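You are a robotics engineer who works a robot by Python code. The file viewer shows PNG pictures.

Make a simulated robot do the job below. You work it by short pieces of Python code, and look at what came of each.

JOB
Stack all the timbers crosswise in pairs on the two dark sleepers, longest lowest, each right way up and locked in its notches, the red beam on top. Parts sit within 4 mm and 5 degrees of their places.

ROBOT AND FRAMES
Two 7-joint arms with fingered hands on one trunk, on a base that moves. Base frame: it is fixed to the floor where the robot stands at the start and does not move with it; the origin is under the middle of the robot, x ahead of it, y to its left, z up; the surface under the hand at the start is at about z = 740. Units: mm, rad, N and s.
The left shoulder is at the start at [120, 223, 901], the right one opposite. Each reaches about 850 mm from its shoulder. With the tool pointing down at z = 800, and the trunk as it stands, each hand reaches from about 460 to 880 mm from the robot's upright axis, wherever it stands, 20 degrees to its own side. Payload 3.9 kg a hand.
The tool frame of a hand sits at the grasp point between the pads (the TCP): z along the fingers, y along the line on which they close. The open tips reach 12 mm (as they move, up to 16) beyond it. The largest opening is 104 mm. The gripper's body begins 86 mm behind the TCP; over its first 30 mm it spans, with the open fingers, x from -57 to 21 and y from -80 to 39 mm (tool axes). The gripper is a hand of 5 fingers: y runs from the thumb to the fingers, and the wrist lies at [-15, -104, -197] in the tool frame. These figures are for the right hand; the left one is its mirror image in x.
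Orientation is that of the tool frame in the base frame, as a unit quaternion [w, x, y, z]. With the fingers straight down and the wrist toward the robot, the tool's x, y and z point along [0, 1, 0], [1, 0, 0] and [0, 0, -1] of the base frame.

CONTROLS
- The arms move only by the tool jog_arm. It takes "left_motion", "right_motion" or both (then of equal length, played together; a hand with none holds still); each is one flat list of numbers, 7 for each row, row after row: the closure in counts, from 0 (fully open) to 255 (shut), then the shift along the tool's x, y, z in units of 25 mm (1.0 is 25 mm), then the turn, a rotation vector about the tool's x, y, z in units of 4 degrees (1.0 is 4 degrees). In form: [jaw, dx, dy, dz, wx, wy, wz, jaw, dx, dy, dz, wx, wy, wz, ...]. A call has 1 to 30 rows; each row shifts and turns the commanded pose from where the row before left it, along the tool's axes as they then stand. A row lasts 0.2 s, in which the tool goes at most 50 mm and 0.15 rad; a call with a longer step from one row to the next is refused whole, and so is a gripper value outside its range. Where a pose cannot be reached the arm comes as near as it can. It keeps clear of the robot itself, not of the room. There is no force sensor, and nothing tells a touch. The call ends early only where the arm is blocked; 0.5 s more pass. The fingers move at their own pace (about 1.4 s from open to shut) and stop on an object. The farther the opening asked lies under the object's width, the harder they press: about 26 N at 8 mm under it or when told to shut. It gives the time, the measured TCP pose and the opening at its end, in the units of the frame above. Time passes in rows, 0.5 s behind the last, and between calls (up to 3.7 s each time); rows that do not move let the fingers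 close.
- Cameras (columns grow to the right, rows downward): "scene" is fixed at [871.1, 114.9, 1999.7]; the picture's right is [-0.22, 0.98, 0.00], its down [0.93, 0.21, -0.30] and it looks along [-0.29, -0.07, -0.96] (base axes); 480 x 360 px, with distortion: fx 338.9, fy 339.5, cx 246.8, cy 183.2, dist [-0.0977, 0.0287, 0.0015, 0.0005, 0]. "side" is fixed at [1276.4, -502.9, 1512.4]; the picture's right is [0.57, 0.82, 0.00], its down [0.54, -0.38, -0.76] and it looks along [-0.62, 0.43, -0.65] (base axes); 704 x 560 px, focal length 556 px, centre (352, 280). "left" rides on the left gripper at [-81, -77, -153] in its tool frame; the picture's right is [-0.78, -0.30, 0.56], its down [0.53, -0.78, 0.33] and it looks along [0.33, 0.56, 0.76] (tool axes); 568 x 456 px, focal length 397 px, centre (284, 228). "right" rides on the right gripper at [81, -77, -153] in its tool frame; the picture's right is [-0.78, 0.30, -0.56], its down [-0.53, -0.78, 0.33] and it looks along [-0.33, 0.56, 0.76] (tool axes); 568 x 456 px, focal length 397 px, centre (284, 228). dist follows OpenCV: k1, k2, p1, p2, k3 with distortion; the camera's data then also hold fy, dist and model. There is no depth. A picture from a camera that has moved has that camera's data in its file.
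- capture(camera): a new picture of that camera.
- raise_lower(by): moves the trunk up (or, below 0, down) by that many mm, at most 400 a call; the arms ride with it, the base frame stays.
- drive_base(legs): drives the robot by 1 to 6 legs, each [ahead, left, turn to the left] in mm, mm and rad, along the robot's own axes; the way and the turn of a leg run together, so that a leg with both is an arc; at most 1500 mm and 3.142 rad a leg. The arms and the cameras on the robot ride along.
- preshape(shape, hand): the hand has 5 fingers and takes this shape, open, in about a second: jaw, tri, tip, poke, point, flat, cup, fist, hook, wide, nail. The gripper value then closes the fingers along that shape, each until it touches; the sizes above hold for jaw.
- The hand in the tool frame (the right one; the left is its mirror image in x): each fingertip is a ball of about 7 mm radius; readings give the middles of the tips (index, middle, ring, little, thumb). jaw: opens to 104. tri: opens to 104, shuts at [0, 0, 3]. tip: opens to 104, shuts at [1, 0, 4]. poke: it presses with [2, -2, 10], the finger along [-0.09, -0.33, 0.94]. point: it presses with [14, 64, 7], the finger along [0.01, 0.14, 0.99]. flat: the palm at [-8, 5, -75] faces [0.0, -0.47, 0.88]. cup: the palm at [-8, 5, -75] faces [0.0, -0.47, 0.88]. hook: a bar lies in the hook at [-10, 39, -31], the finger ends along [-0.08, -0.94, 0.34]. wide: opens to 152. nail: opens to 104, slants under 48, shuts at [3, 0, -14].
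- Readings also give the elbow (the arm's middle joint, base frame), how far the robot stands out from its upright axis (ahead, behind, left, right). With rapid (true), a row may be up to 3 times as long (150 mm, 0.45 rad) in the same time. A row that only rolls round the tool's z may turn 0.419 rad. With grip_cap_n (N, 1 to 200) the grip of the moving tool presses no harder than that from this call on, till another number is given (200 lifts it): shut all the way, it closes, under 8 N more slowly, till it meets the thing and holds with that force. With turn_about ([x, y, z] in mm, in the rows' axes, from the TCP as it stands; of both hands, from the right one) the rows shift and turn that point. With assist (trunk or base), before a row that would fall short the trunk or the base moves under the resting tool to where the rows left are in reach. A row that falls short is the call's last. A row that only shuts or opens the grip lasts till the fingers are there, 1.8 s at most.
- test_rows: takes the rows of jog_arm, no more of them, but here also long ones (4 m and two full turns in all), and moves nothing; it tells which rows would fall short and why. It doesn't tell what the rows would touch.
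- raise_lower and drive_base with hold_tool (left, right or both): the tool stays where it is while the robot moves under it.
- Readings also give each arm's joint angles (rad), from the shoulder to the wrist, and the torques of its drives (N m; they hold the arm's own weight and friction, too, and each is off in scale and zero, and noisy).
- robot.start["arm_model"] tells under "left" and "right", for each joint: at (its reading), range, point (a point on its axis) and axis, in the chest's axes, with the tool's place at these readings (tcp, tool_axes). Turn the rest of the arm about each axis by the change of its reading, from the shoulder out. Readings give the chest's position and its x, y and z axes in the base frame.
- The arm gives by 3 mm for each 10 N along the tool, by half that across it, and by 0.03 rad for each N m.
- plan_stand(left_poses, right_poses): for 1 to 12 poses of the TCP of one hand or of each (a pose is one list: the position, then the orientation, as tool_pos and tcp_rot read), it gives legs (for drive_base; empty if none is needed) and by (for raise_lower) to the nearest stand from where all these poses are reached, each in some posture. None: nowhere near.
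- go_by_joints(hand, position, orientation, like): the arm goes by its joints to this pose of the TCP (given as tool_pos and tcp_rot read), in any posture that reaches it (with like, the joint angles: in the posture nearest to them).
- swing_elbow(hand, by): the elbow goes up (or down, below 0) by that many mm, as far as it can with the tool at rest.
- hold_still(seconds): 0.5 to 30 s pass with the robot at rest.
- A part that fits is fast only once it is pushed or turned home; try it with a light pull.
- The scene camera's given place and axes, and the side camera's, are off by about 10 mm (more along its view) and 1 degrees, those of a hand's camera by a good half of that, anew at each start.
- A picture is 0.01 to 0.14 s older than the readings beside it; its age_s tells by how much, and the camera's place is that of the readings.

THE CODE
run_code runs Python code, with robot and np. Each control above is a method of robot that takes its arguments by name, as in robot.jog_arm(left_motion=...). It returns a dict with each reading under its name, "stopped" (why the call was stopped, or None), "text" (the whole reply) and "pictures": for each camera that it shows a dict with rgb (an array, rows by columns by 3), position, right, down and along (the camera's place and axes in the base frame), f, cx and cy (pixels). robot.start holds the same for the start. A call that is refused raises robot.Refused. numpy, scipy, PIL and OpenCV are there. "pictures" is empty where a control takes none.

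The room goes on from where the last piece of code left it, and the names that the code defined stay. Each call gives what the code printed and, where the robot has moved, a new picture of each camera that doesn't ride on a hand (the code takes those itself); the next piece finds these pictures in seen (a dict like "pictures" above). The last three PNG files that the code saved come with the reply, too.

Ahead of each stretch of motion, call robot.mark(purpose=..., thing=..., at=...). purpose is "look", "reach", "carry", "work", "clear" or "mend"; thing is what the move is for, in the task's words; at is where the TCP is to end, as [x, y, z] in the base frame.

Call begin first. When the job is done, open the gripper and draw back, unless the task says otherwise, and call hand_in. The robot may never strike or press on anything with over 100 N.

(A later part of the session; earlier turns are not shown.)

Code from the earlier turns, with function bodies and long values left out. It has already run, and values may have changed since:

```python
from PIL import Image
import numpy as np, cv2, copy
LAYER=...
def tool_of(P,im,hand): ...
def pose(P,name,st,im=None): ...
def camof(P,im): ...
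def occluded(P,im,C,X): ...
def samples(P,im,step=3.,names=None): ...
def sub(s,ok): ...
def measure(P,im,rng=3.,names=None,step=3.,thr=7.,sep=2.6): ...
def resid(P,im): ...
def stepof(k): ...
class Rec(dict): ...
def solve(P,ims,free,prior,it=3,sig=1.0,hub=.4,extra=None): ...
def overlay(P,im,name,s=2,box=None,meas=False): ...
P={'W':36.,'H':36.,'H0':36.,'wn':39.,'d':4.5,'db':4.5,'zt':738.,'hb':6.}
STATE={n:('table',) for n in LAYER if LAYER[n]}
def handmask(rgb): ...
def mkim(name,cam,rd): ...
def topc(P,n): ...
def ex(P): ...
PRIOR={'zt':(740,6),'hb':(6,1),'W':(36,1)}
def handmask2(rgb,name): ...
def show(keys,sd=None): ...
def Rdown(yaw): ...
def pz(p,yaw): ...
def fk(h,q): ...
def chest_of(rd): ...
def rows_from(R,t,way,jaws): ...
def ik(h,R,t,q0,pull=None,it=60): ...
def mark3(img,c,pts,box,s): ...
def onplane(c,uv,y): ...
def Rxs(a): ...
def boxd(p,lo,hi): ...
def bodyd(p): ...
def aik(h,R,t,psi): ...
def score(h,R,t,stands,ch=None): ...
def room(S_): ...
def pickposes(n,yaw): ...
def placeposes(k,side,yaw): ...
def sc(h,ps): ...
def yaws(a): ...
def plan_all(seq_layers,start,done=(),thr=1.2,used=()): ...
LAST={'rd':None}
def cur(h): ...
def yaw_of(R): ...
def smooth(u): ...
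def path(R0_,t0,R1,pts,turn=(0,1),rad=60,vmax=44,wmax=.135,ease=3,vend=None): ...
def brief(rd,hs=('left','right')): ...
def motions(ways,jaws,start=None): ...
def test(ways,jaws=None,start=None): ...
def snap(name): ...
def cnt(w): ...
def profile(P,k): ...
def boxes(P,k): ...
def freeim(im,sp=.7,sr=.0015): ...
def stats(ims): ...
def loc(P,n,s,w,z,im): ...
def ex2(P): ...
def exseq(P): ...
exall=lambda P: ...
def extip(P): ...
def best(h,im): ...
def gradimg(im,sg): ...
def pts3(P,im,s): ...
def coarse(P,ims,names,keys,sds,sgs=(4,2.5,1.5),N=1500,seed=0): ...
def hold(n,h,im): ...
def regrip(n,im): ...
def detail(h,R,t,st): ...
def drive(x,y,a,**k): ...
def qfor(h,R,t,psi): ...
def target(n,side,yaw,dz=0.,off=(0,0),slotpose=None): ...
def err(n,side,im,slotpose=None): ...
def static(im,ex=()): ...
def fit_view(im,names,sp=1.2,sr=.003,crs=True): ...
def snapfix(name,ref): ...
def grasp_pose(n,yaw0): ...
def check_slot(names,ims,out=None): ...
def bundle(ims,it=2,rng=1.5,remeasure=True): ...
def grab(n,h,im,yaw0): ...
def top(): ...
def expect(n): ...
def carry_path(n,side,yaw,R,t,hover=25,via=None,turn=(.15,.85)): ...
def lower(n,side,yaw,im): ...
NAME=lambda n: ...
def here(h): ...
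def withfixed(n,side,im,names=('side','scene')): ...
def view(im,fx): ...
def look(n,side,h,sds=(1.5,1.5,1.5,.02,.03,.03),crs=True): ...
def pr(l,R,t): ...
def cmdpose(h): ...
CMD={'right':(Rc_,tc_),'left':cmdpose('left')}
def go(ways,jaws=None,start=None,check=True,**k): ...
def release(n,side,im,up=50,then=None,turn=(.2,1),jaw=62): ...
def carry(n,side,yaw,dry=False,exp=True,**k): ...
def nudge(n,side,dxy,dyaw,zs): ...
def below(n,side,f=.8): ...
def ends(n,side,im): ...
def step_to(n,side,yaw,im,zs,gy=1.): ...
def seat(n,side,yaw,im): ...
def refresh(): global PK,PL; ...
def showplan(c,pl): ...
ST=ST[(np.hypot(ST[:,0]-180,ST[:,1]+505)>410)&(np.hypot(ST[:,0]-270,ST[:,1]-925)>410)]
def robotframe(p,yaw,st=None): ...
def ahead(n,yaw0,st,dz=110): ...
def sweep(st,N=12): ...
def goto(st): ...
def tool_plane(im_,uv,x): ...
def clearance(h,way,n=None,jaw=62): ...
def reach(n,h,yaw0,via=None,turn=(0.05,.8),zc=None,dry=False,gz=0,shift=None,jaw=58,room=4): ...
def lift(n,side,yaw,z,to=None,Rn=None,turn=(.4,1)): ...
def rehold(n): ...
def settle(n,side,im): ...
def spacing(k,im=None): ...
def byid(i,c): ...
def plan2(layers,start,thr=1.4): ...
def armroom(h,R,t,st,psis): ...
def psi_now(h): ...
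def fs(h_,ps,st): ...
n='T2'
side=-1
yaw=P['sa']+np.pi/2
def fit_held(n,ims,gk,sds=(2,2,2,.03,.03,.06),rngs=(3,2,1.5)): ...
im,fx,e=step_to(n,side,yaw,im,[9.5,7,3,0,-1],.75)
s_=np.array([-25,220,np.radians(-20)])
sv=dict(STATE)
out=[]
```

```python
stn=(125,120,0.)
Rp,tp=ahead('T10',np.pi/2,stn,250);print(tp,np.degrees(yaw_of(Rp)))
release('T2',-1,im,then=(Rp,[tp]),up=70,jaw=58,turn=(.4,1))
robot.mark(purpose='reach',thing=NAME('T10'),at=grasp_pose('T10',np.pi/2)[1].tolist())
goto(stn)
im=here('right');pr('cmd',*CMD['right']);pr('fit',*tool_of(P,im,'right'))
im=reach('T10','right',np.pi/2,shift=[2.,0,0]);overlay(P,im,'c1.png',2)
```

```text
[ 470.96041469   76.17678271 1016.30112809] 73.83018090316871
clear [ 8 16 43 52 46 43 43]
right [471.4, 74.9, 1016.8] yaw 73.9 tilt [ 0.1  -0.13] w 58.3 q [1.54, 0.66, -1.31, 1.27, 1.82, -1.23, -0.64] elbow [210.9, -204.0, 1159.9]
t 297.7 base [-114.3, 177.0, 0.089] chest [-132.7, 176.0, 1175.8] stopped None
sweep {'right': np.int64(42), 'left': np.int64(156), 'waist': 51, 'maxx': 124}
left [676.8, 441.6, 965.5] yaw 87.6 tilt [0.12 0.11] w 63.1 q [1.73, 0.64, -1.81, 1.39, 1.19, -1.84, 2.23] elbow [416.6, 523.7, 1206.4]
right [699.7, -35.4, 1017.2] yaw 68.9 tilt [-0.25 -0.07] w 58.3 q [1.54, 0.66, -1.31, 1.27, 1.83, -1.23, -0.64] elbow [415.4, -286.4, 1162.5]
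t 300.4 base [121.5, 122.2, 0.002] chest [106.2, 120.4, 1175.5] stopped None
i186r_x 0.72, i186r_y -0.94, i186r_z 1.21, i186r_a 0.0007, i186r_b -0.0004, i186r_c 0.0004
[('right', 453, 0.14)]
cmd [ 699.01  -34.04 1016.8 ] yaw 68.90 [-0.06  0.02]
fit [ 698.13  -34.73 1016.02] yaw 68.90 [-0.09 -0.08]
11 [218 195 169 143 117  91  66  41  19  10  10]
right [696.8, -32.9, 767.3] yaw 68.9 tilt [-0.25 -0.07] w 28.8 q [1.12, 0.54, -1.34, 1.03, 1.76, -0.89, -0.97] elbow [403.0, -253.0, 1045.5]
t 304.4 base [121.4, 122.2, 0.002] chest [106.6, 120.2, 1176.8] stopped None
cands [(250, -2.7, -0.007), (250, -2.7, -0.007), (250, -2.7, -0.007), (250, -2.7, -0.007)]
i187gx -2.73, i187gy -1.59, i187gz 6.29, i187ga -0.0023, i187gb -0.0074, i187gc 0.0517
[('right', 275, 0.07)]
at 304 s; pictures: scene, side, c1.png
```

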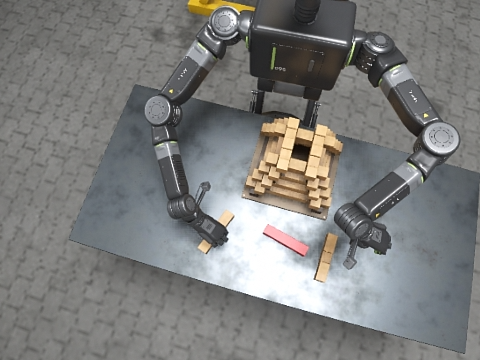

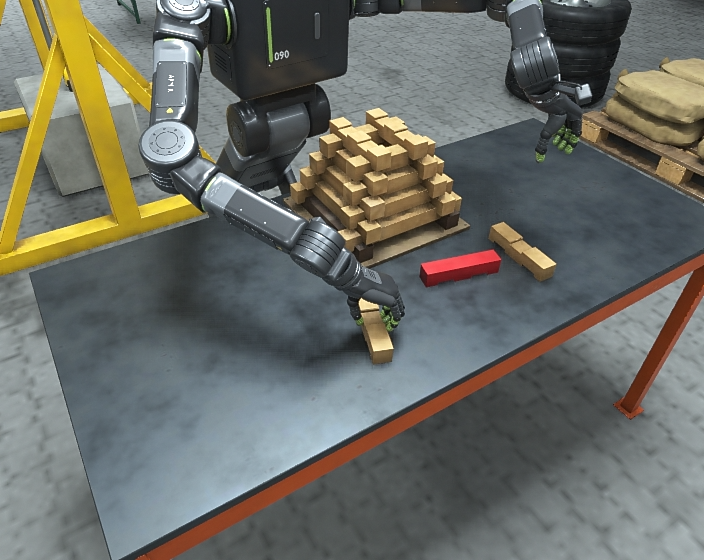

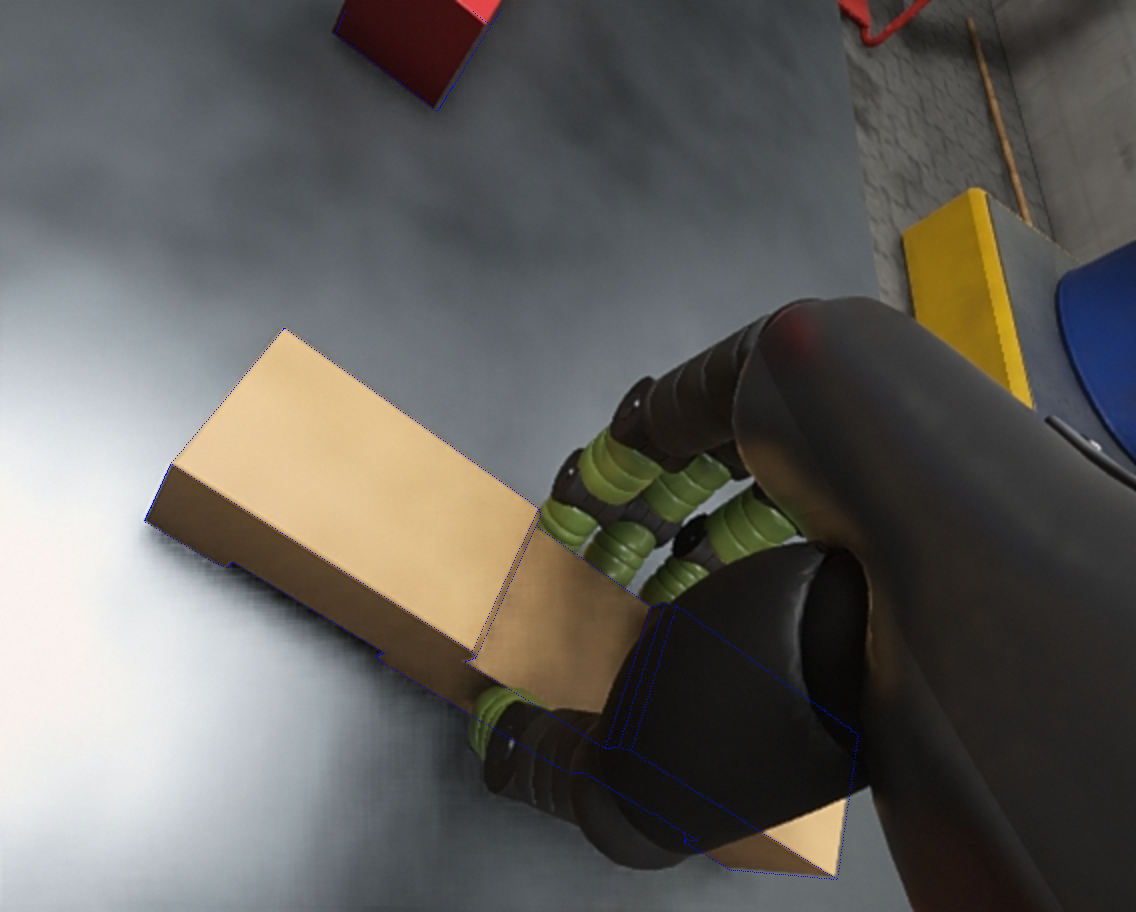

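```python
Rp,tp=robotframe((530,-200,1025),np.radians(22))
lift('T10',-1,P['sa'],1025,to=tp,Rn=Rp,turn=(.25,1))
im=reach('T13','left',np.pi/2,shift=[-2.,0,0],zc=890,turn=(0,.6));overlay(P,im,'c1.png',1)
for st in [(-10,270,-25),(-25,260,-30),(-25,280,-25),(-35,270,-28)]:
    s_=(st[0],st[1],np.radians(st[2]))
    sv=dict(STATE);STATE['T10']=('slot',-1);STATE['T13']=('slot',1);r_=armroom('left',*grasp_pose('RED',0),s_,[-15,0,15]);STATE.update(sv)
    print(st,r_,fs('right',placeposes(9,-1,P['sa']),s_),fs('left',placeposes(9,1,P['sa']),s_),'|',fs('right',placeposes(9,1,P['sa']),s_),fs('left',placeposes(9,-1,P['sa']),s_))
```

```text
11 [ 99  99 103 109 114 122 133 142 155 168 173]
8 [170 153 126  91  53  19  10  10]
left [708.0, 370.6, 766.9] yaw 83.0 tilt [-0.24 -0.1 ] w 29.1 q [1.36, 0.3, -1.88, 0.95, 1.06, -1.51, 2.26] elbow [450.4, 424.0, 1092.5]
t 310.7 base [121.4, 122.2, 0.002] chest [106.4, 119.6, 1177.4] stopped None
cands [(174, 2.4, -0.003), (276, -0.3, -0.001), (276, -0.3, -0.001), (279, -0.3, 0.0)]
i188gx -0.27, i188gy -2.17, i188gz 6.56, i188ga 0.0012, i188gb 0.0001, i188gc -0.0502
[('left', 316, 0.08)]
(-10, 270, -25) ([24, 28, 30], 564) 2.3 1.2 | 2.5 0.4
(-25, 260, -30) ([24, 28, 30], 555) 2.2 1.2 | 1.8 0.4
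(-25, 280, -25) ([23, 26, 27], 580) 2.5 1.3 | 2.5 0.5
(-35, 270, -28) ([23, 26, 27], 574) 2.4 1.4 | 2.0 0.6
at 311 s; pictures: scene, side, c1.png
```

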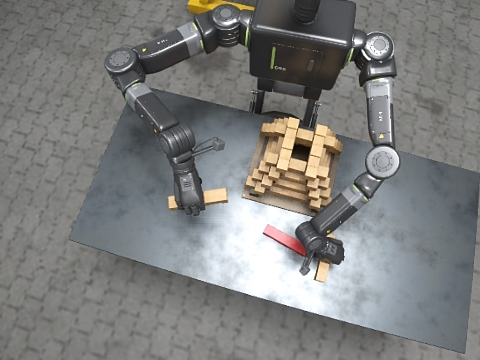

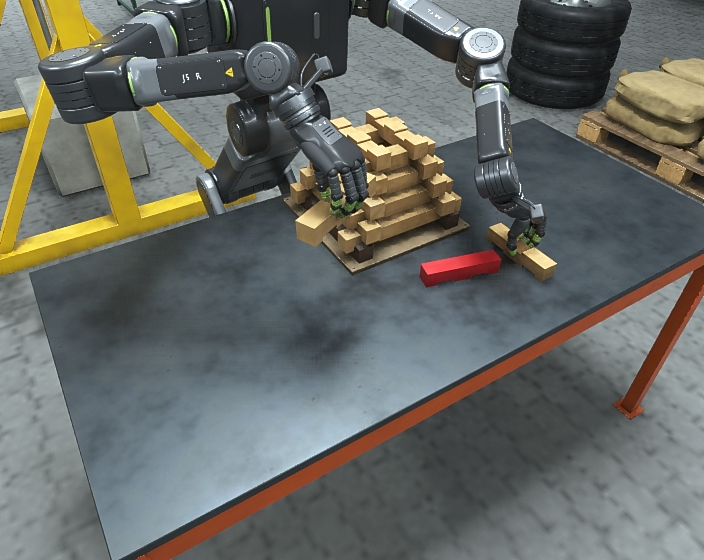

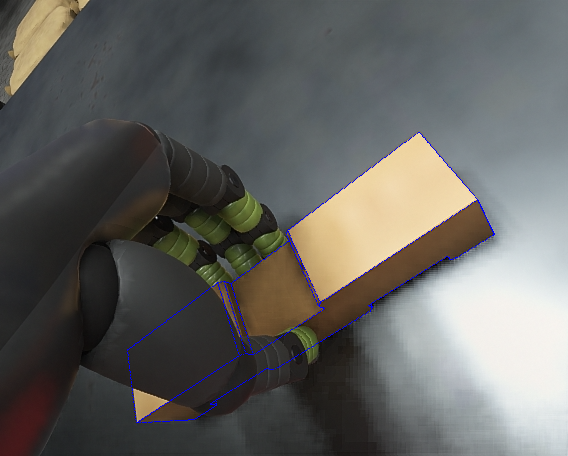

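```python
Rp,tp=robotframe((490,380,1025),np.radians(23))
lift('T13',1,P['sa'],1025,to=tp,Rn=Rp,turn=(.15,.95))
goto((-25,270,np.radians(-27)));print(psi_now('left'),psi_now('right'))
iml_=rehold('T13')
n='T10';side=-1;yaw=P['sa']
im=rehold(n)
im,fx,e=carry(n,side,yaw,exp=False,turn=(0,.8));view(im,fx)
```

```text
13 [ 49  49  64  90 110 128 141 156 172 185 186 194 197]
sweep {'right': np.int64(153), 'left': np.int64(88), 'waist': 54, 'maxx': 121}
left [583.6, 387.9, 1025.9] yaw -3.8 tilt [-0.08 -0.08] w 23.4 q [1.92, 1.25, -1.78, 1.94, 1.11, -1.32, 1.15] elbow [338.2, 680.3, 1206.6]
right [358.8, -145.4, 1023.9] yaw -4.6 tilt [-0.09 -0.24] w 23.7 q [1.6, 0.92, -1.42, 1.82, 1.27, -1.16, 0.56] elbow [-31.4, -257.8, 1176.1]
t 317.0 base [-22.8, 270.9, -0.468] chest [-38.9, 279.2, 1177.2] stopped None
0.0 -6.0
cands [(292, 0.1, -0.006), (277, 0.1, -0.01), (277, 0.1, -0.01), (292, 0.1, -0.006)]
i189gx 0.13, i189gy -2.21, i189gz 6.71, i189ga -0.0029, i189gb -0.0059, i189gc -0.0299
[('left', 323, 0.07)]
cands [(270, -2.5, 0.025), (270, -2.5, 0.025), (270, -2.5, 0.025), (268, -2.5, 0.025)]
i190gx -2.50, i190gy -1.29, i190gz 6.84, i190ga -0.0041, i190gb 0.0249, i190gc 0.0435
[('right', 286, 0.09)]
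12 [161 139 108  79  61  41  38  39  40  36  21  11]
right [357.6, 206.0, 1001.4] yaw -1.0 tilt [-0.25 -1.21] w 23.7 q [1.65, 0.1, -1.52, 1.97, 0.99, -1.52, 1.41] elbow [179.9, -99.1, 1186.4]
t 320.5 base [-22.8, 270.9, -0.468] chest [-39.0, 280.2, 1174.2] stopped None
cands [(186, -2.6, 0.034), (186, -2.6, 0.034), (186, -2.6, 0.034), (186, -2.6, 0.034)]
i191gx -2.59, i191gy -1.45, i191gz 6.69, i191ga 0.0005, i191gb 0.0341, i191gc 0.0371
i191r_x -0.10, i191r_y -1.55, i191r_z 0.28, i191r_a 0.0023, i191r_b 0.0017, i191r_c -0.0006
ERR T10 [-0.32, 0.57, 25.0, 0.52, -0.71, 0.61]
[('right', 1080, 0.2), ('side', 168, 0.26), ('scene', 84, 0.14)]
ERR2 T10 [-0.15, 0.45, 24.11, 0.57, -0.63, 0.56] sd [0.1  0.14 0.16]
T15 0.4 1.1 0.29  T12 -0.1 0.4 0.16  T7 -1.0 0.6 -0.25  T2 -0.6 -0.1 0.44
at 321 s; pictures: scene, side, c1.png
```

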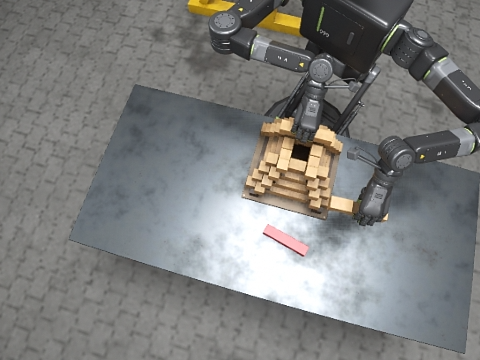

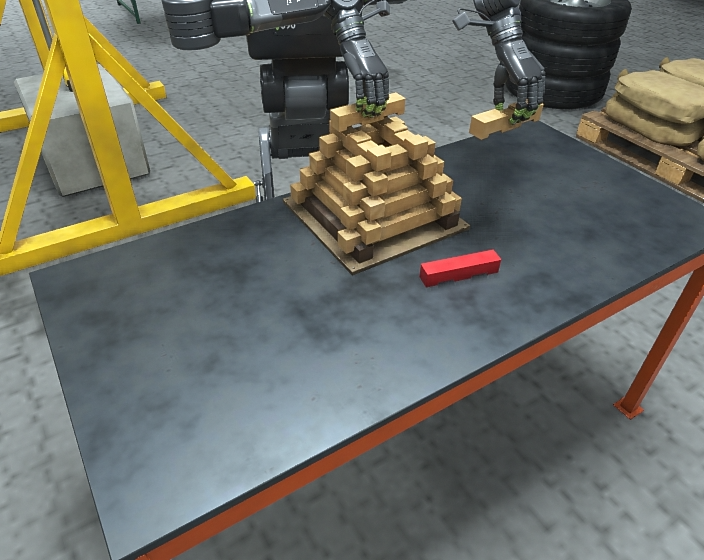

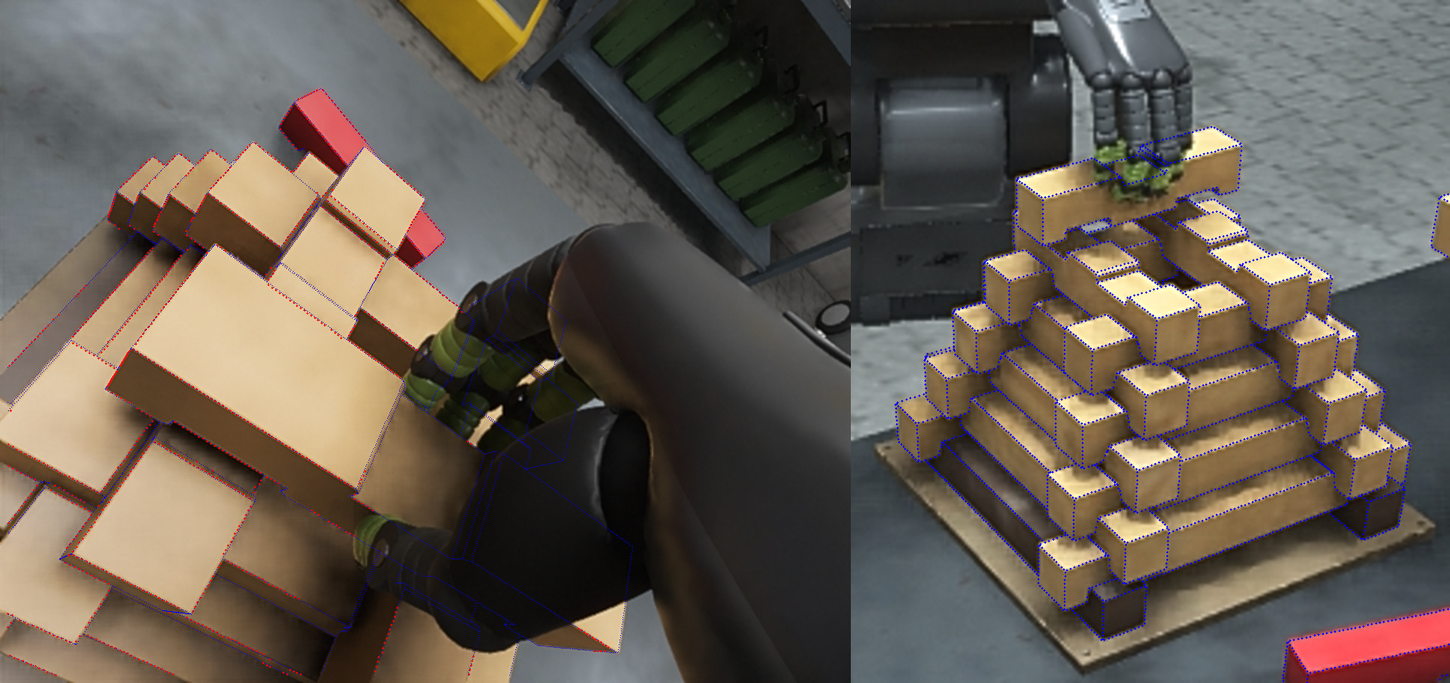

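```python
im,fx,e=seat(n,side,yaw,im);view(im,fx)
```

```text
right [356.5, 206.4, 988.2] yaw -1.6 tilt [ 0.29 -2.27] w 23.7 q [1.63, 0.09, -1.55, 1.98, 0.95, -1.53, 1.44] elbow [181.7, -96.4, 1179.3]
t 321.7 base [-22.8, 270.9, -0.468] chest [-39.1, 280.2, 1174.2] stopped None
cands [(197, -2.5, 0.035), (199, -2.5, 0.035), (199, -2.5, 0.035), (199, -2.5, 0.035)]
i194gx -2.53, i194gy -1.27, i194gz 7.28, i194ga 0.0020, i194gb 0.0354, i194gc 0.0368
i194r_x -1.37, i194r_y -1.51, i194r_z 1.39, i194r_a 0.0010, i194r_b -0.0006, i194r_c 0.0011
ERR T10 [-1.11, 0.33, 10.25, -0.16, 0.07, 0.13]
[('right', 1198, 0.19), ('side', 147, 0.27), ('scene', 81, 0.14)]
ERR2 T10 [-1.14, 0.24, 10.12, -0.17, 0.07, 0.13] sd [0.08 0.13 0.15]
T15 0.4 1.1 0.28  T12 -0.1 0.4 0.17  T7 -0.9 0.6 -0.22  T2 -0.6 -0.0 0.42
fit-cmd [ 0.27 -1.32 -0.52] [-0.19 -0.16 -0.1 ]
ENDS along -1.39 side -0.43 -0.54 up 10.18 10.05
right [356.8, 207.9, 977.6] yaw -1.6 tilt [ 0.29 -2.27] w 23.7 q [1.61, 0.09, -1.57, 1.97, 0.92, -1.52, 1.45] elbow [183.2, -97.1, 1177.1]
t 322.9 base [-22.8, 270.9, -0.468] chest [-39.0, 280.3, 1174.2] stopped None
cands [(190, -2.6, 0.034), (190, -2.6, 0.034), (190, -2.6, 0.034), (190, -2.6, 0.034)]
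i197gx -2.57, i197gy -1.22, i197gz 7.06, i197ga -0.0027, i197gb 0.0337, i197gc 0.0371
i197r_x -0.17, i197r_y -0.83, i197r_z 0.81, i197r_a 0.0014, i197r_b -0.0016, i197r_c 0.0009
ERR T10 [0.43, 0.24, 0.92, -0.34, 0.17, 0.09]
[('right', 1181, 0.17), ('side', 151, 0.25), ('scene', 83, 0.16)]
ERR2 T10 [0.34, 0.19, 0.63, -0.31, 0.17, 0.07] sd [0.08 0.11 0.13]
T15 0.3 1.0 0.31  T12 -0.2 0.4 0.15  T7 -0.9 0.6 -0.21  T2 -0.6 -0.0 0.40
fit-cmd [0.23 0.22 1.59] [-0.06 -0.08 -0.04]
ENDS along 0.14 side -0.46 -0.66 up 0.77 0.49
at 323 s; pictures: scene, side, c1.png
```

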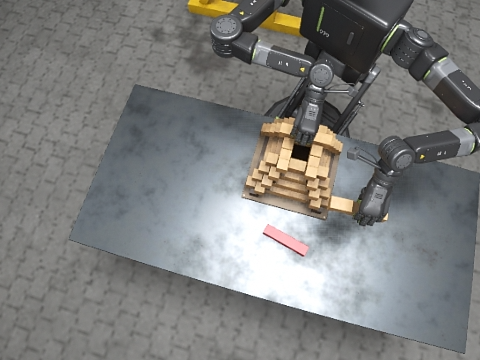

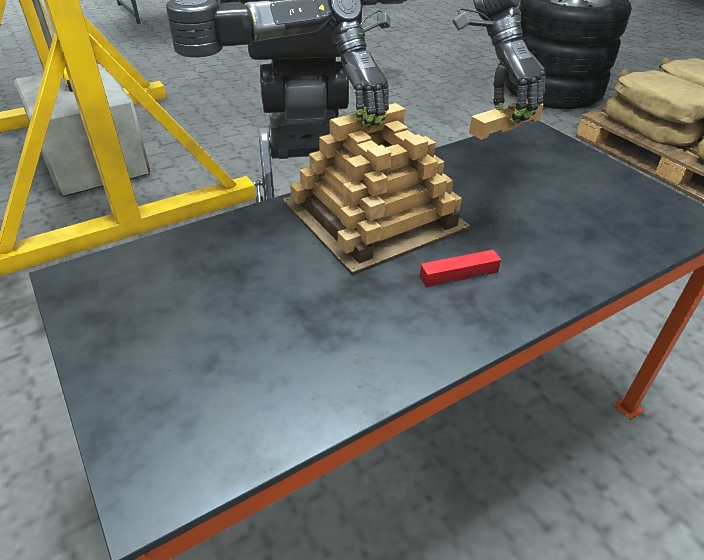

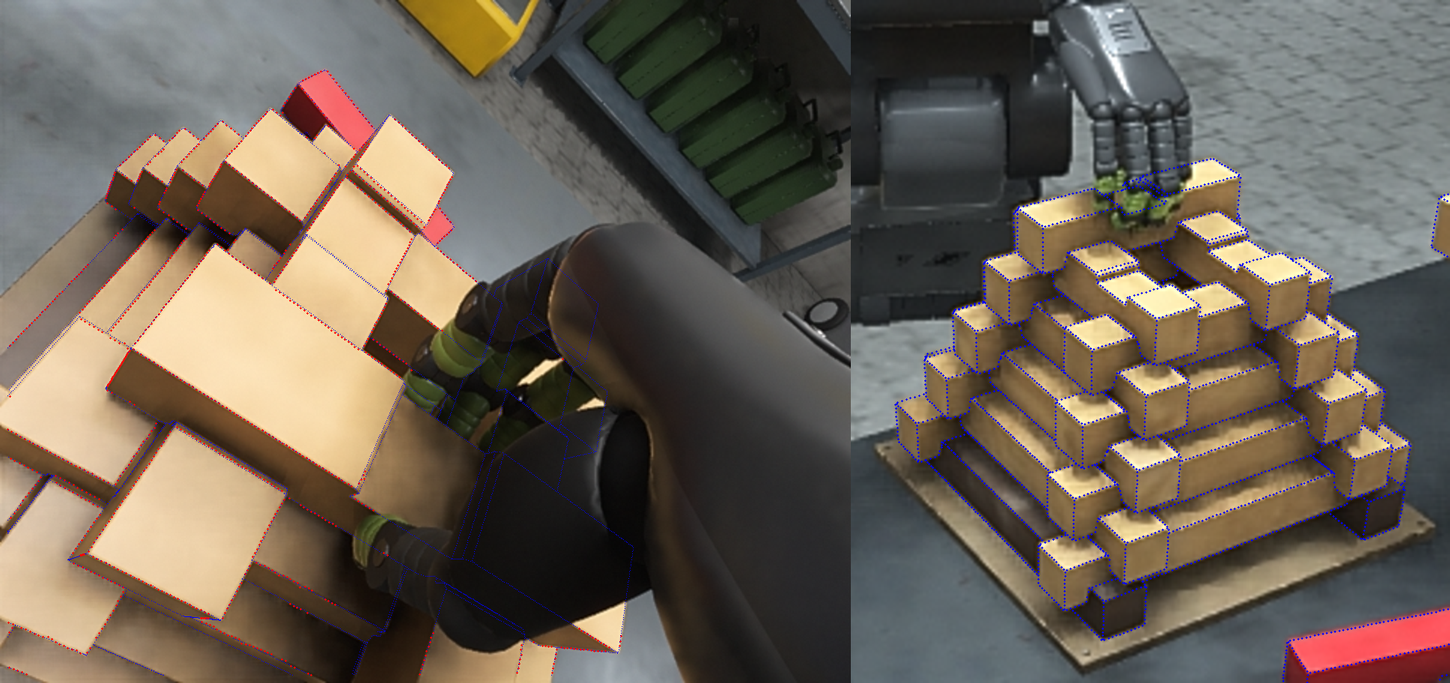

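```python
R_=CMD['right'][0]
def release(n,side,im,up=50,then=None,turn=(.2,1),jaw=62):
    h=STATE[n][1];R,t=CMD[h];e=err(n,side,im)
    assert abs(e[2])<1.6 and abs(e[4])<.9,'not seated'
    if then is None: w=path(R,t,R,[t+[0,0,up]],vmax=25,ease=1.5)
    else: w=path(R,t,then[0],[t+[0,0,up]]+list(then[1]),turn=turn,rad=45)
    assert test({h:w},start={h:(R,t)})
    sv=STATE[n];settle(n,side,im);cl=clearance(h,w,jaw=jaw);print('clear',cl)
    if cl.min()<3: STATE[n]=sv;raise RuntimeError('no room')
    robot.mark(purpose='clear',thing=NAME(n),at=w[-1][1].tolist())
    rd=go({h:[(R,t)]+w},{h:cnt(jaw)},start={h:(R,t)},check=False);brief(rd,[h])
release('T10',-1,im,then=(Rdown(yaw_of(R_)),[[350,-130,1040]]),up=70,jaw=58)
n='T13';side=1;yaw=P['sa']
im,fx,e=carry(n,side,yaw,exp=False,turn=(0,.8));view(im,fx)
```

```text
clear [ 10  20  46  49  50  66  96 131 169 202 224 234]
right [352.1, -130.6, 1039.4] yaw -1.5 tilt [-0.17 -0.32] w 58.3 q [1.6, 0.92, -1.37, 1.85, 1.31, -1.19, 0.52] elbow [-32.1, -255.5, 1183.0]
t 327.7 base [-22.8, 270.9, -0.468] chest [-39.0, 279.8, 1180.4] stopped None
9 [79 62 48 46 49 53 44 22 11]
left [436.0, 197.1, 1001.9] yaw -5.2 tilt [-0.06  0.41] w 23.2 q [1.85, 0.68, -1.76, 2.15, 1.09, -1.62, 1.84] elbow [417.8, 509.7, 1235.1]
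t 330.6 base [-22.8, 270.9, -0.468] chest [-38.2, 277.2, 1178.2] stopped None
cands [(203, 0.1, -0.036), (197, -0.1, -0.046), (197, -0.1, -0.046), (199, -0.1, -0.046)]
i200gx 0.06, i200gy -2.15, i200gz 6.76, i200ga 0.0036, i200gb -0.0355, i200gc -0.0425
i200l_x 1.51, i200l_y -0.65, i200l_z 0.14, i200l_a 0.0019, i200l_b 0.0045, i200l_c -0.0010
ERR T13 [-1.6, -1.62, 25.71, 0.58, 1.48, 0.85]
[('left', 889, 0.15), ('side', 169, 0.22), ('scene', 76, 0.15)]
ERR2 T13 [-1.96, -1.59, 24.62, 0.49, 1.75, 0.74] sd [0.2  0.12 0.25]
T15 0.3 1.0 0.32  T12 -0.2 0.2 0.19  T7 -1.5 -0.1 -0.18  T2 -1.4 -0.4 0.40  T10 0.2 0.5 0.09
at 331 s; pictures: scene, side, c1.png
```

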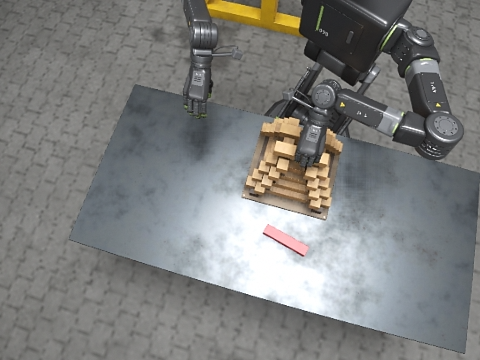

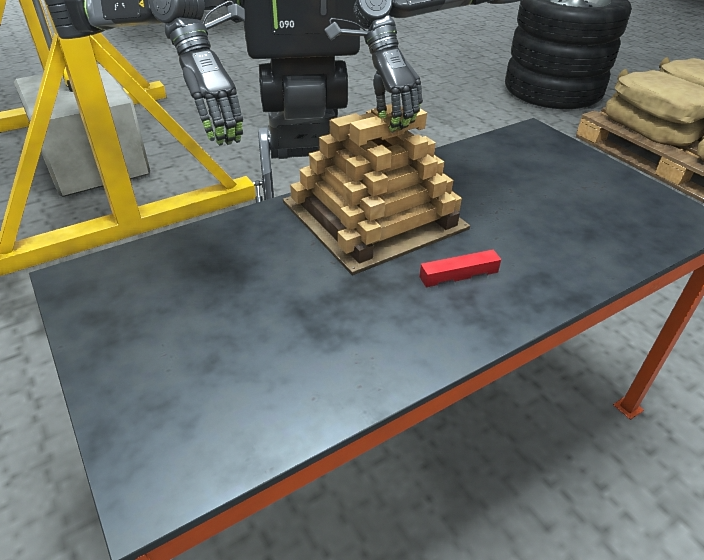

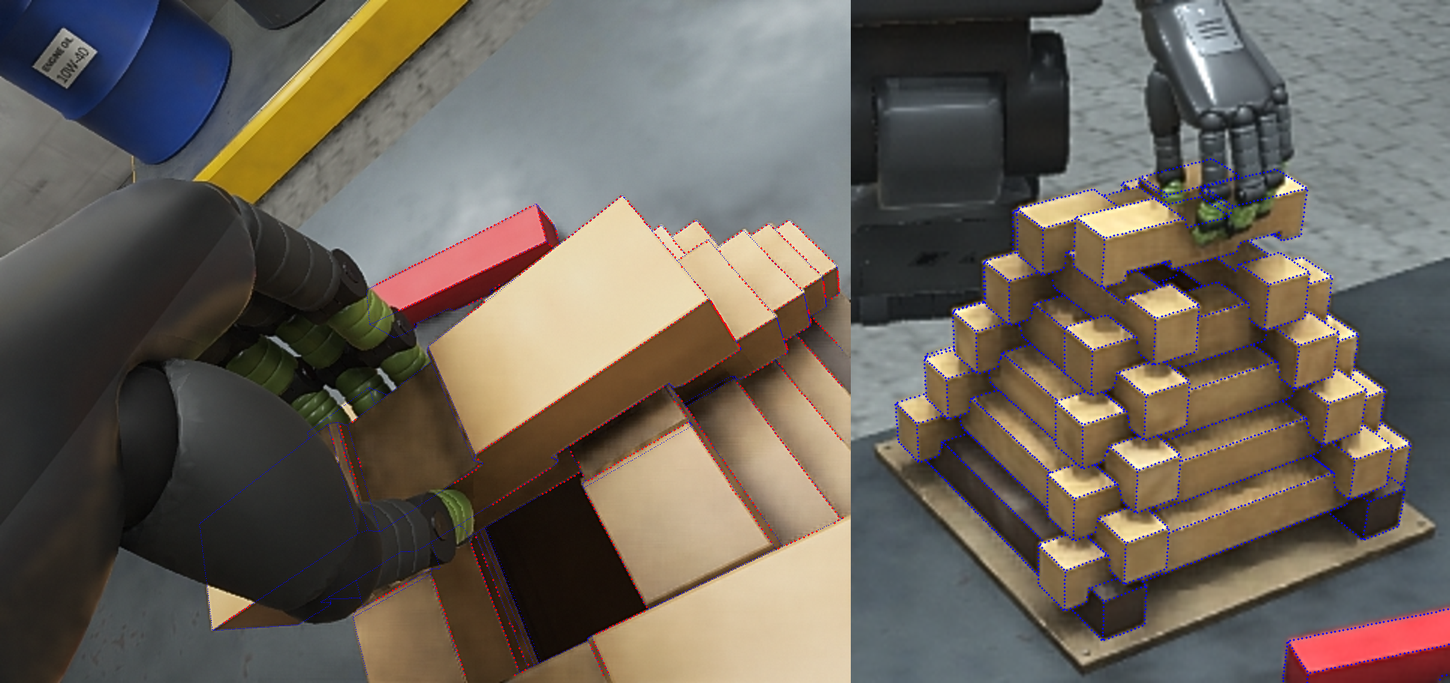

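```python
im,fx,e=seat(n,side,yaw,im);view(im,fx);spacing(10,im);print(psi_now('left'))
```

```text
left [434.2, 199.1, 986.7] yaw -6.3 tilt [0.61 2.24] w 23.2 q [1.83, 0.66, -1.8, 2.15, 1.05, -1.62, 1.85] elbow [413.2, 505.7, 1231.7]
t 331.7 base [-22.8, 270.9, -0.468] chest [-41.0, 278.7, 1179.7] stopped None
cands [(182, -0.1, -0.038), (182, -0.1, -0.038), (182, -0.1, -0.038), (182, -0.1, -0.038)]
i203gx -0.08, i203gy -1.57, i203gz 8.22, i203ga 0.0087, i203gb -0.0376, i203gc -0.0419
i203l_x 1.25, i203l_y -0.63, i203l_z -0.71, i203l_a 0.0022, i203l_b -0.0007, i203l_c 0.0017
ERR T13 [0.83, 0.0, 9.45, 0.3, -0.18, -0.2]
[('left', 902, 0.15), ('side', 165, 0.26), ('scene', 85, 0.27)]
ERR2 T13 [0.7, 0.27, 9.73, 0.21, -0.03, -0.25] sd [0.2  0.11 0.21]
T15 0.3 1.0 0.32  T12 -0.1 0.3 0.19  T7 -1.4 -0.3 -0.14  T2 -1.5 -0.5 0.37  T10 0.1 0.7 0.14
fit-cmd [0.7  0.85 0.04] [ 0.02 -0.01 -0.32]
ENDS along 1.01 side -1.01 -1.32 up 9.70 9.76
left [432.4, 197.6, 977.1] yaw -6.2 tilt [0.61 2.24] w 23.6 q [1.81, 0.66, -1.81, 2.15, 1.02, -1.61, 1.87] elbow [417.9, 501.3, 1227.8]
t 332.8 base [-22.8, 270.9, -0.468] chest [-40.9, 278.7, 1179.7] stopped None
cands [(168, -0.1, -0.038), (168, -0.1, -0.038), (168, -0.1, -0.038), (168, -0.1, -0.038)]
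i206gx -0.09, i206gy -1.52, i206gz 8.27, i206ga 0.0113, i206gb -0.0377, i206gc -0.0440
i206l_x 1.12, i206l_y -0.64, i206l_z -0.47, i206l_a 0.0008, i206l_b 0.0018, i206l_c 0.0017
ERR T13 [-0.42, 0.97, -1.42, 0.57, -0.16, 0.07]
[('left', 918, 0.16), ('side', 163, 0.24), ('scene', 88, 0.28)]
ERR2 T13 [-0.59, 1.59, -1.1, 0.49, -0.13, -0.04] sd [0.21 0.1  0.19]
T15 0.3 1.0 0.33  T12 -0.1 0.9 0.09  T7 -1.4 -0.3 -0.11  T2 -2.1 -0.5 0.20  T10 0.0 1.3 0.02
fit-cmd [-0.34 -0.37 -0.02] [ 0.1   0.31 -0.08]
ENDS along -0.18 side -0.46 0.18 up -1.21 -0.99
play for layer 10 [1.67]
12.0
at 333 s; pictures: scene, side, c1.png
```

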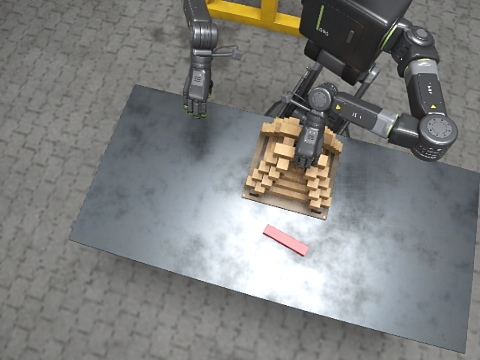

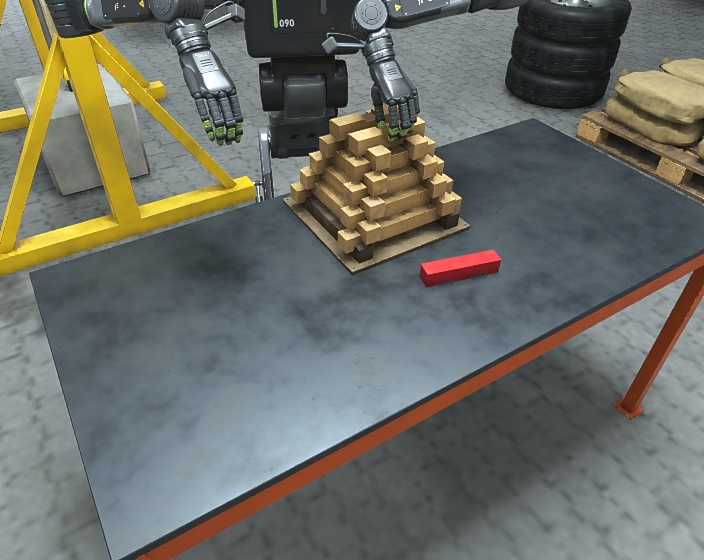

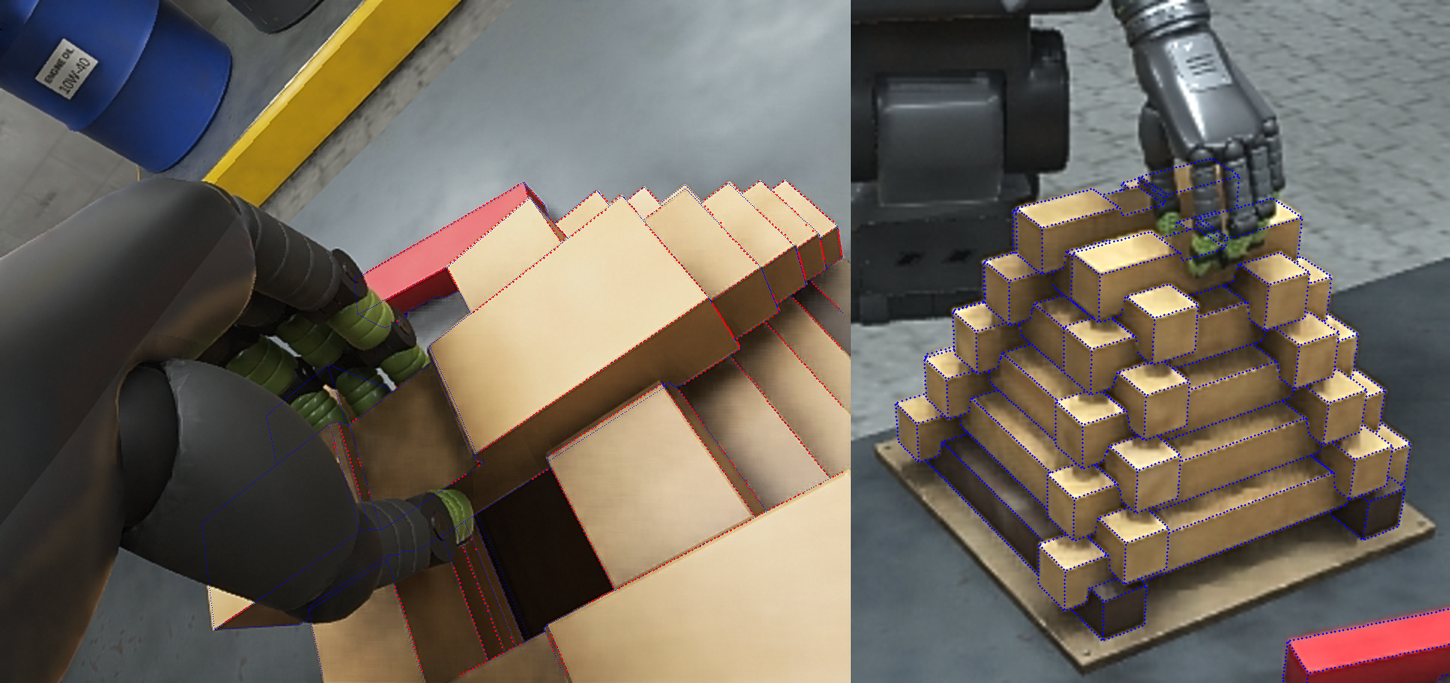

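```python
release('T13',1,im,up=52,jaw=54)
h='left';Rn,tn=grasp_pose('RED',0);R,t=CMD[h];tn=tn+[0,0,2]
w=path(R,t,Rn,[[640,222,1030],[tn[0],tn[1],930],tn],turn=(.05,.6),rad=55)
st=np.array(LAST['rd']['robot x, y, heading'])
for R_,t_ in w[::2]+[w[-1]]:
    X=np.array([(-81,-77,-153),(-50,-85,-160),(0,-65,-100),(40,-65,-100),(15,-85,-150)])@R_.T+t_;r=np.array([22,15,20,20,42])
    hb=min((boxd((X-pose(P,o,s)[1])@pose(P,o,s)[0],(-P['L%d'%LAYER[o]]/2,-18,0),(P['L%d'%LAYER[o]]/2,18,36))-r).min() for o,s in STATE.items() if s[0]=='slot')
    print(np.round(t_),armroom(h,R_,t_,st,[-20,0,12]),int(hb))
print(psi_now(h))
```

```text
clear [ 8 12 25 33]
left [431.9, 196.3, 1028.8] yaw -6.2 tilt [0.61 2.24] w 53.5 q [1.92, 0.66, -1.74, 2.14, 1.17, -1.66, 1.8] elbow [410.7, 508.2, 1254.3]
t 335.5 base [-22.8, 270.9, -0.468] chest [-39.2, 277.2, 1175.8] stopped None
[ 443.  199. 1028.] ([148, 186, 192], 350) 120
[ 510.  207. 1029.] ([160, 189, 193], 392) 121
[ 597.  217. 1029.] ([171, 192, 197], 457) 142
[659. 220. 976.] ([143, 161, 166], 510) 133
[675. 218. 891.] ([87, 102, 105], 533) 88
[675. 218. 806.] ([38, 44, 47], 554) 53
[675. 218. 768.] ([23, 28, 30], 568) 39
[675. 218. 768.] ([23, 28, 30], 568) 39
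12.0
at 336 s; pictures: scene, side
```

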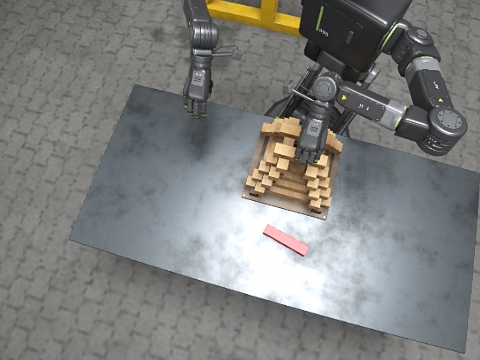

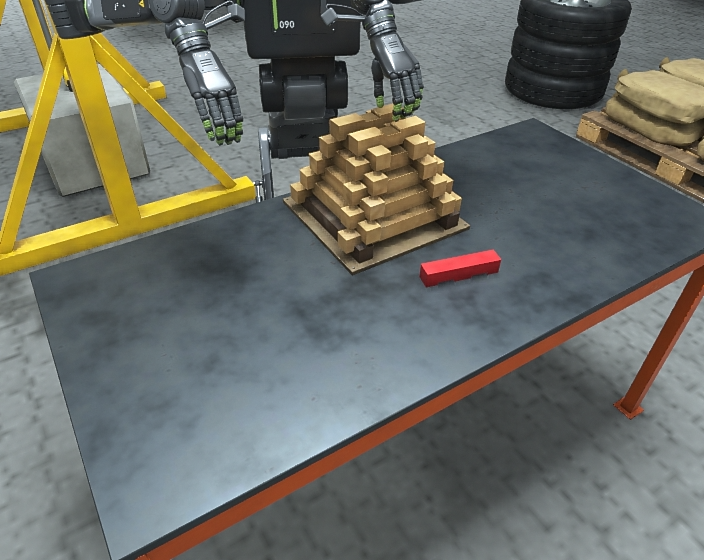

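```python
w=path(R,t,Rn,[[640,222,1030],[tn[0],tn[1],930],tn+[0,0,45]],turn=(.05,.6),rad=55);print(clearance(h,w,jaw=58))
robot.mark(purpose='reach',thing='red beam',at=tn.tolist())
rd=go({h:w},{h:cnt(58)},start={h:(R,t)});brief(rd,[h]);print(psi_now(h))
s1=snap('side');s2=snap('scene');im=here(h)
a=overlay(P,s1,None,4,(330,60,540,300));b=overlay(P,s2,None,6,(240,110,370,270))
Image.fromarray(np.hstack([a,b])).resize((1458,864),Image.LANCZOS).save('c1.png')
Q=check_slot(['T13','T10'],[s1,s2])
```

```text
[ 31  30  37  60  86 112 119 116 104  65  40  29]
left [675.5, 218.2, 813.3] yaw -17.8 tilt [-0.07  0.09] w 58.3 q [1.44, 0.63, -1.83, 1.18, 0.97, -0.77, 1.07] elbow [417.7, 491.0, 1124.3]
t 339.0 base [-22.8, 270.9, -0.468] chest [-38.6, 277.0, 1177.2] stopped None
14.0
i211l_x -1.02, i211l_y 0.74, i211l_z -0.04, i211l_a -0.0008, i211l_b -0.0006, i211l_c 0.0009
[('left', 277, 0.13)]
T13 off (along,across,up) [-0.11  2.39 -0.4 ] deg [ 0.34 -0.09 -0.04] sd [1.  1.2 0.8]
T10 off (along,across,up) [ 0.32  1.63 -0.11] deg [ 0.56 -0.01  0.01] sd [1.3 1.4 0.9]
at 339 s; pictures: scene, side, c1.png
```

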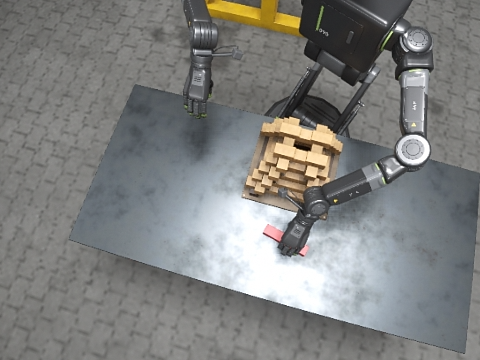

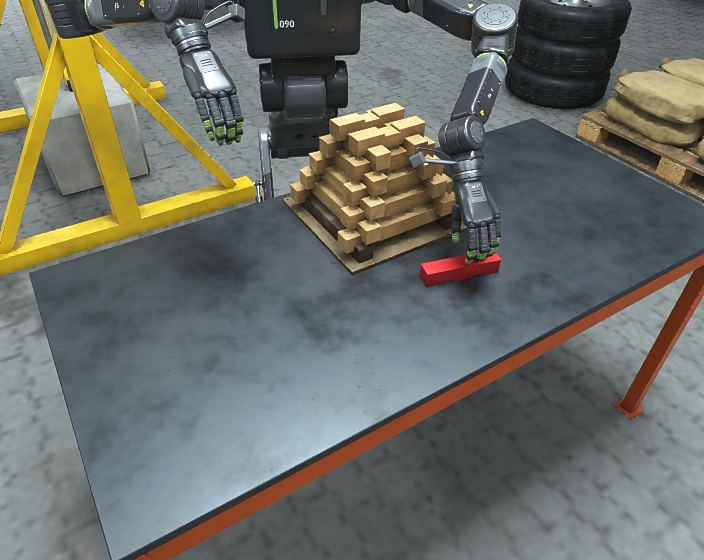

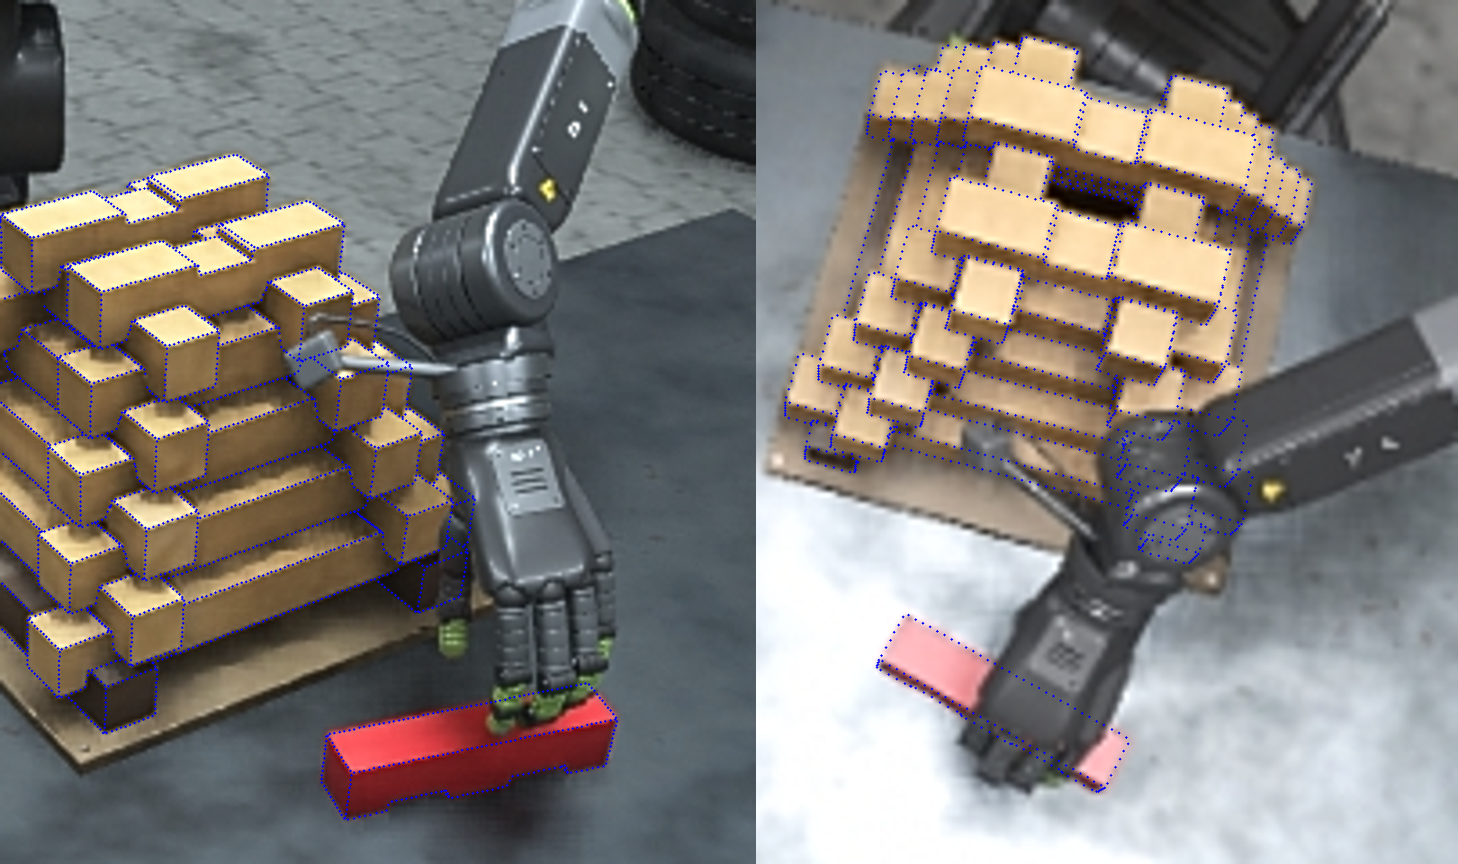

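```python
n='RED';R,t=CMD[h]
w=path(R,t,Rn,[tn],vmax=18,ease=1.5)
rd=go({h:w+[w[-1]]*2},{h:[cnt(58)]*len(w)+[cnt(58),255]},start={h:(R,t)});brief(rd,[h])
im=snap(h);gk=hold(n,h,im);sd=fit_held(n,[im],gk);show(gk);stats([im]);assert 18<rd[h+'_gripper_width']<38
side=1;yaw=P['sa']-np.pi/2;EXP=[.015,.035];expect(n)
R,t=CMD[h];Rt,tt=target(n,side,yaw,25)
w=path(R,t,Rt,[[t[0]+5,t[1],1050],[tt[0],tt[1],1055],tt],turn=(.35,.88),rad=60,vmax=42,wmax=.12);print(len(w),clearance(h,w,n))
print([armroom(h,R_,t_,st,[0])[0][0] for R_,t_ in w]);print(test({h:w},start={h:(R,t)}))
overlay(P,im,'c1.png',2,meas=True)
```

```text
left [674.8, 218.4, 767.4] yaw -17.8 tilt [-0.07  0.09] w 25.5 q [1.37, 0.58, -1.86, 1.08, 0.94, -0.68, 1.1] elbow [414.8, 480.0, 1100.1]
t 342.1 base [-22.8, 270.9, -0.468] chest [-38.7, 277.3, 1177.4] stopped None
cands [(257, -1.2, -0.0), (257, -1.2, -0.0), (257, -1.2, -0.0), (257, -1.2, -0.0)]
i212gx -1.17, i212gy -1.98, i212gz 8.19, i212ga -0.0005, i212gb -0.0003, i212gc -0.0702
[('left', 295, 0.06)]
21 [101 101 101 104 115 128 134 134 119  99  81  69  58  44  39  40  40  40
  36  22  11]
[32, 43, 66, 96, 124, 153, 185, 208, 222, 228, 229, 228, 228, 227, 226, 224, 222, 220, 215, 200, 190]
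True
at 342 s; pictures: scene, side, c1.png
```

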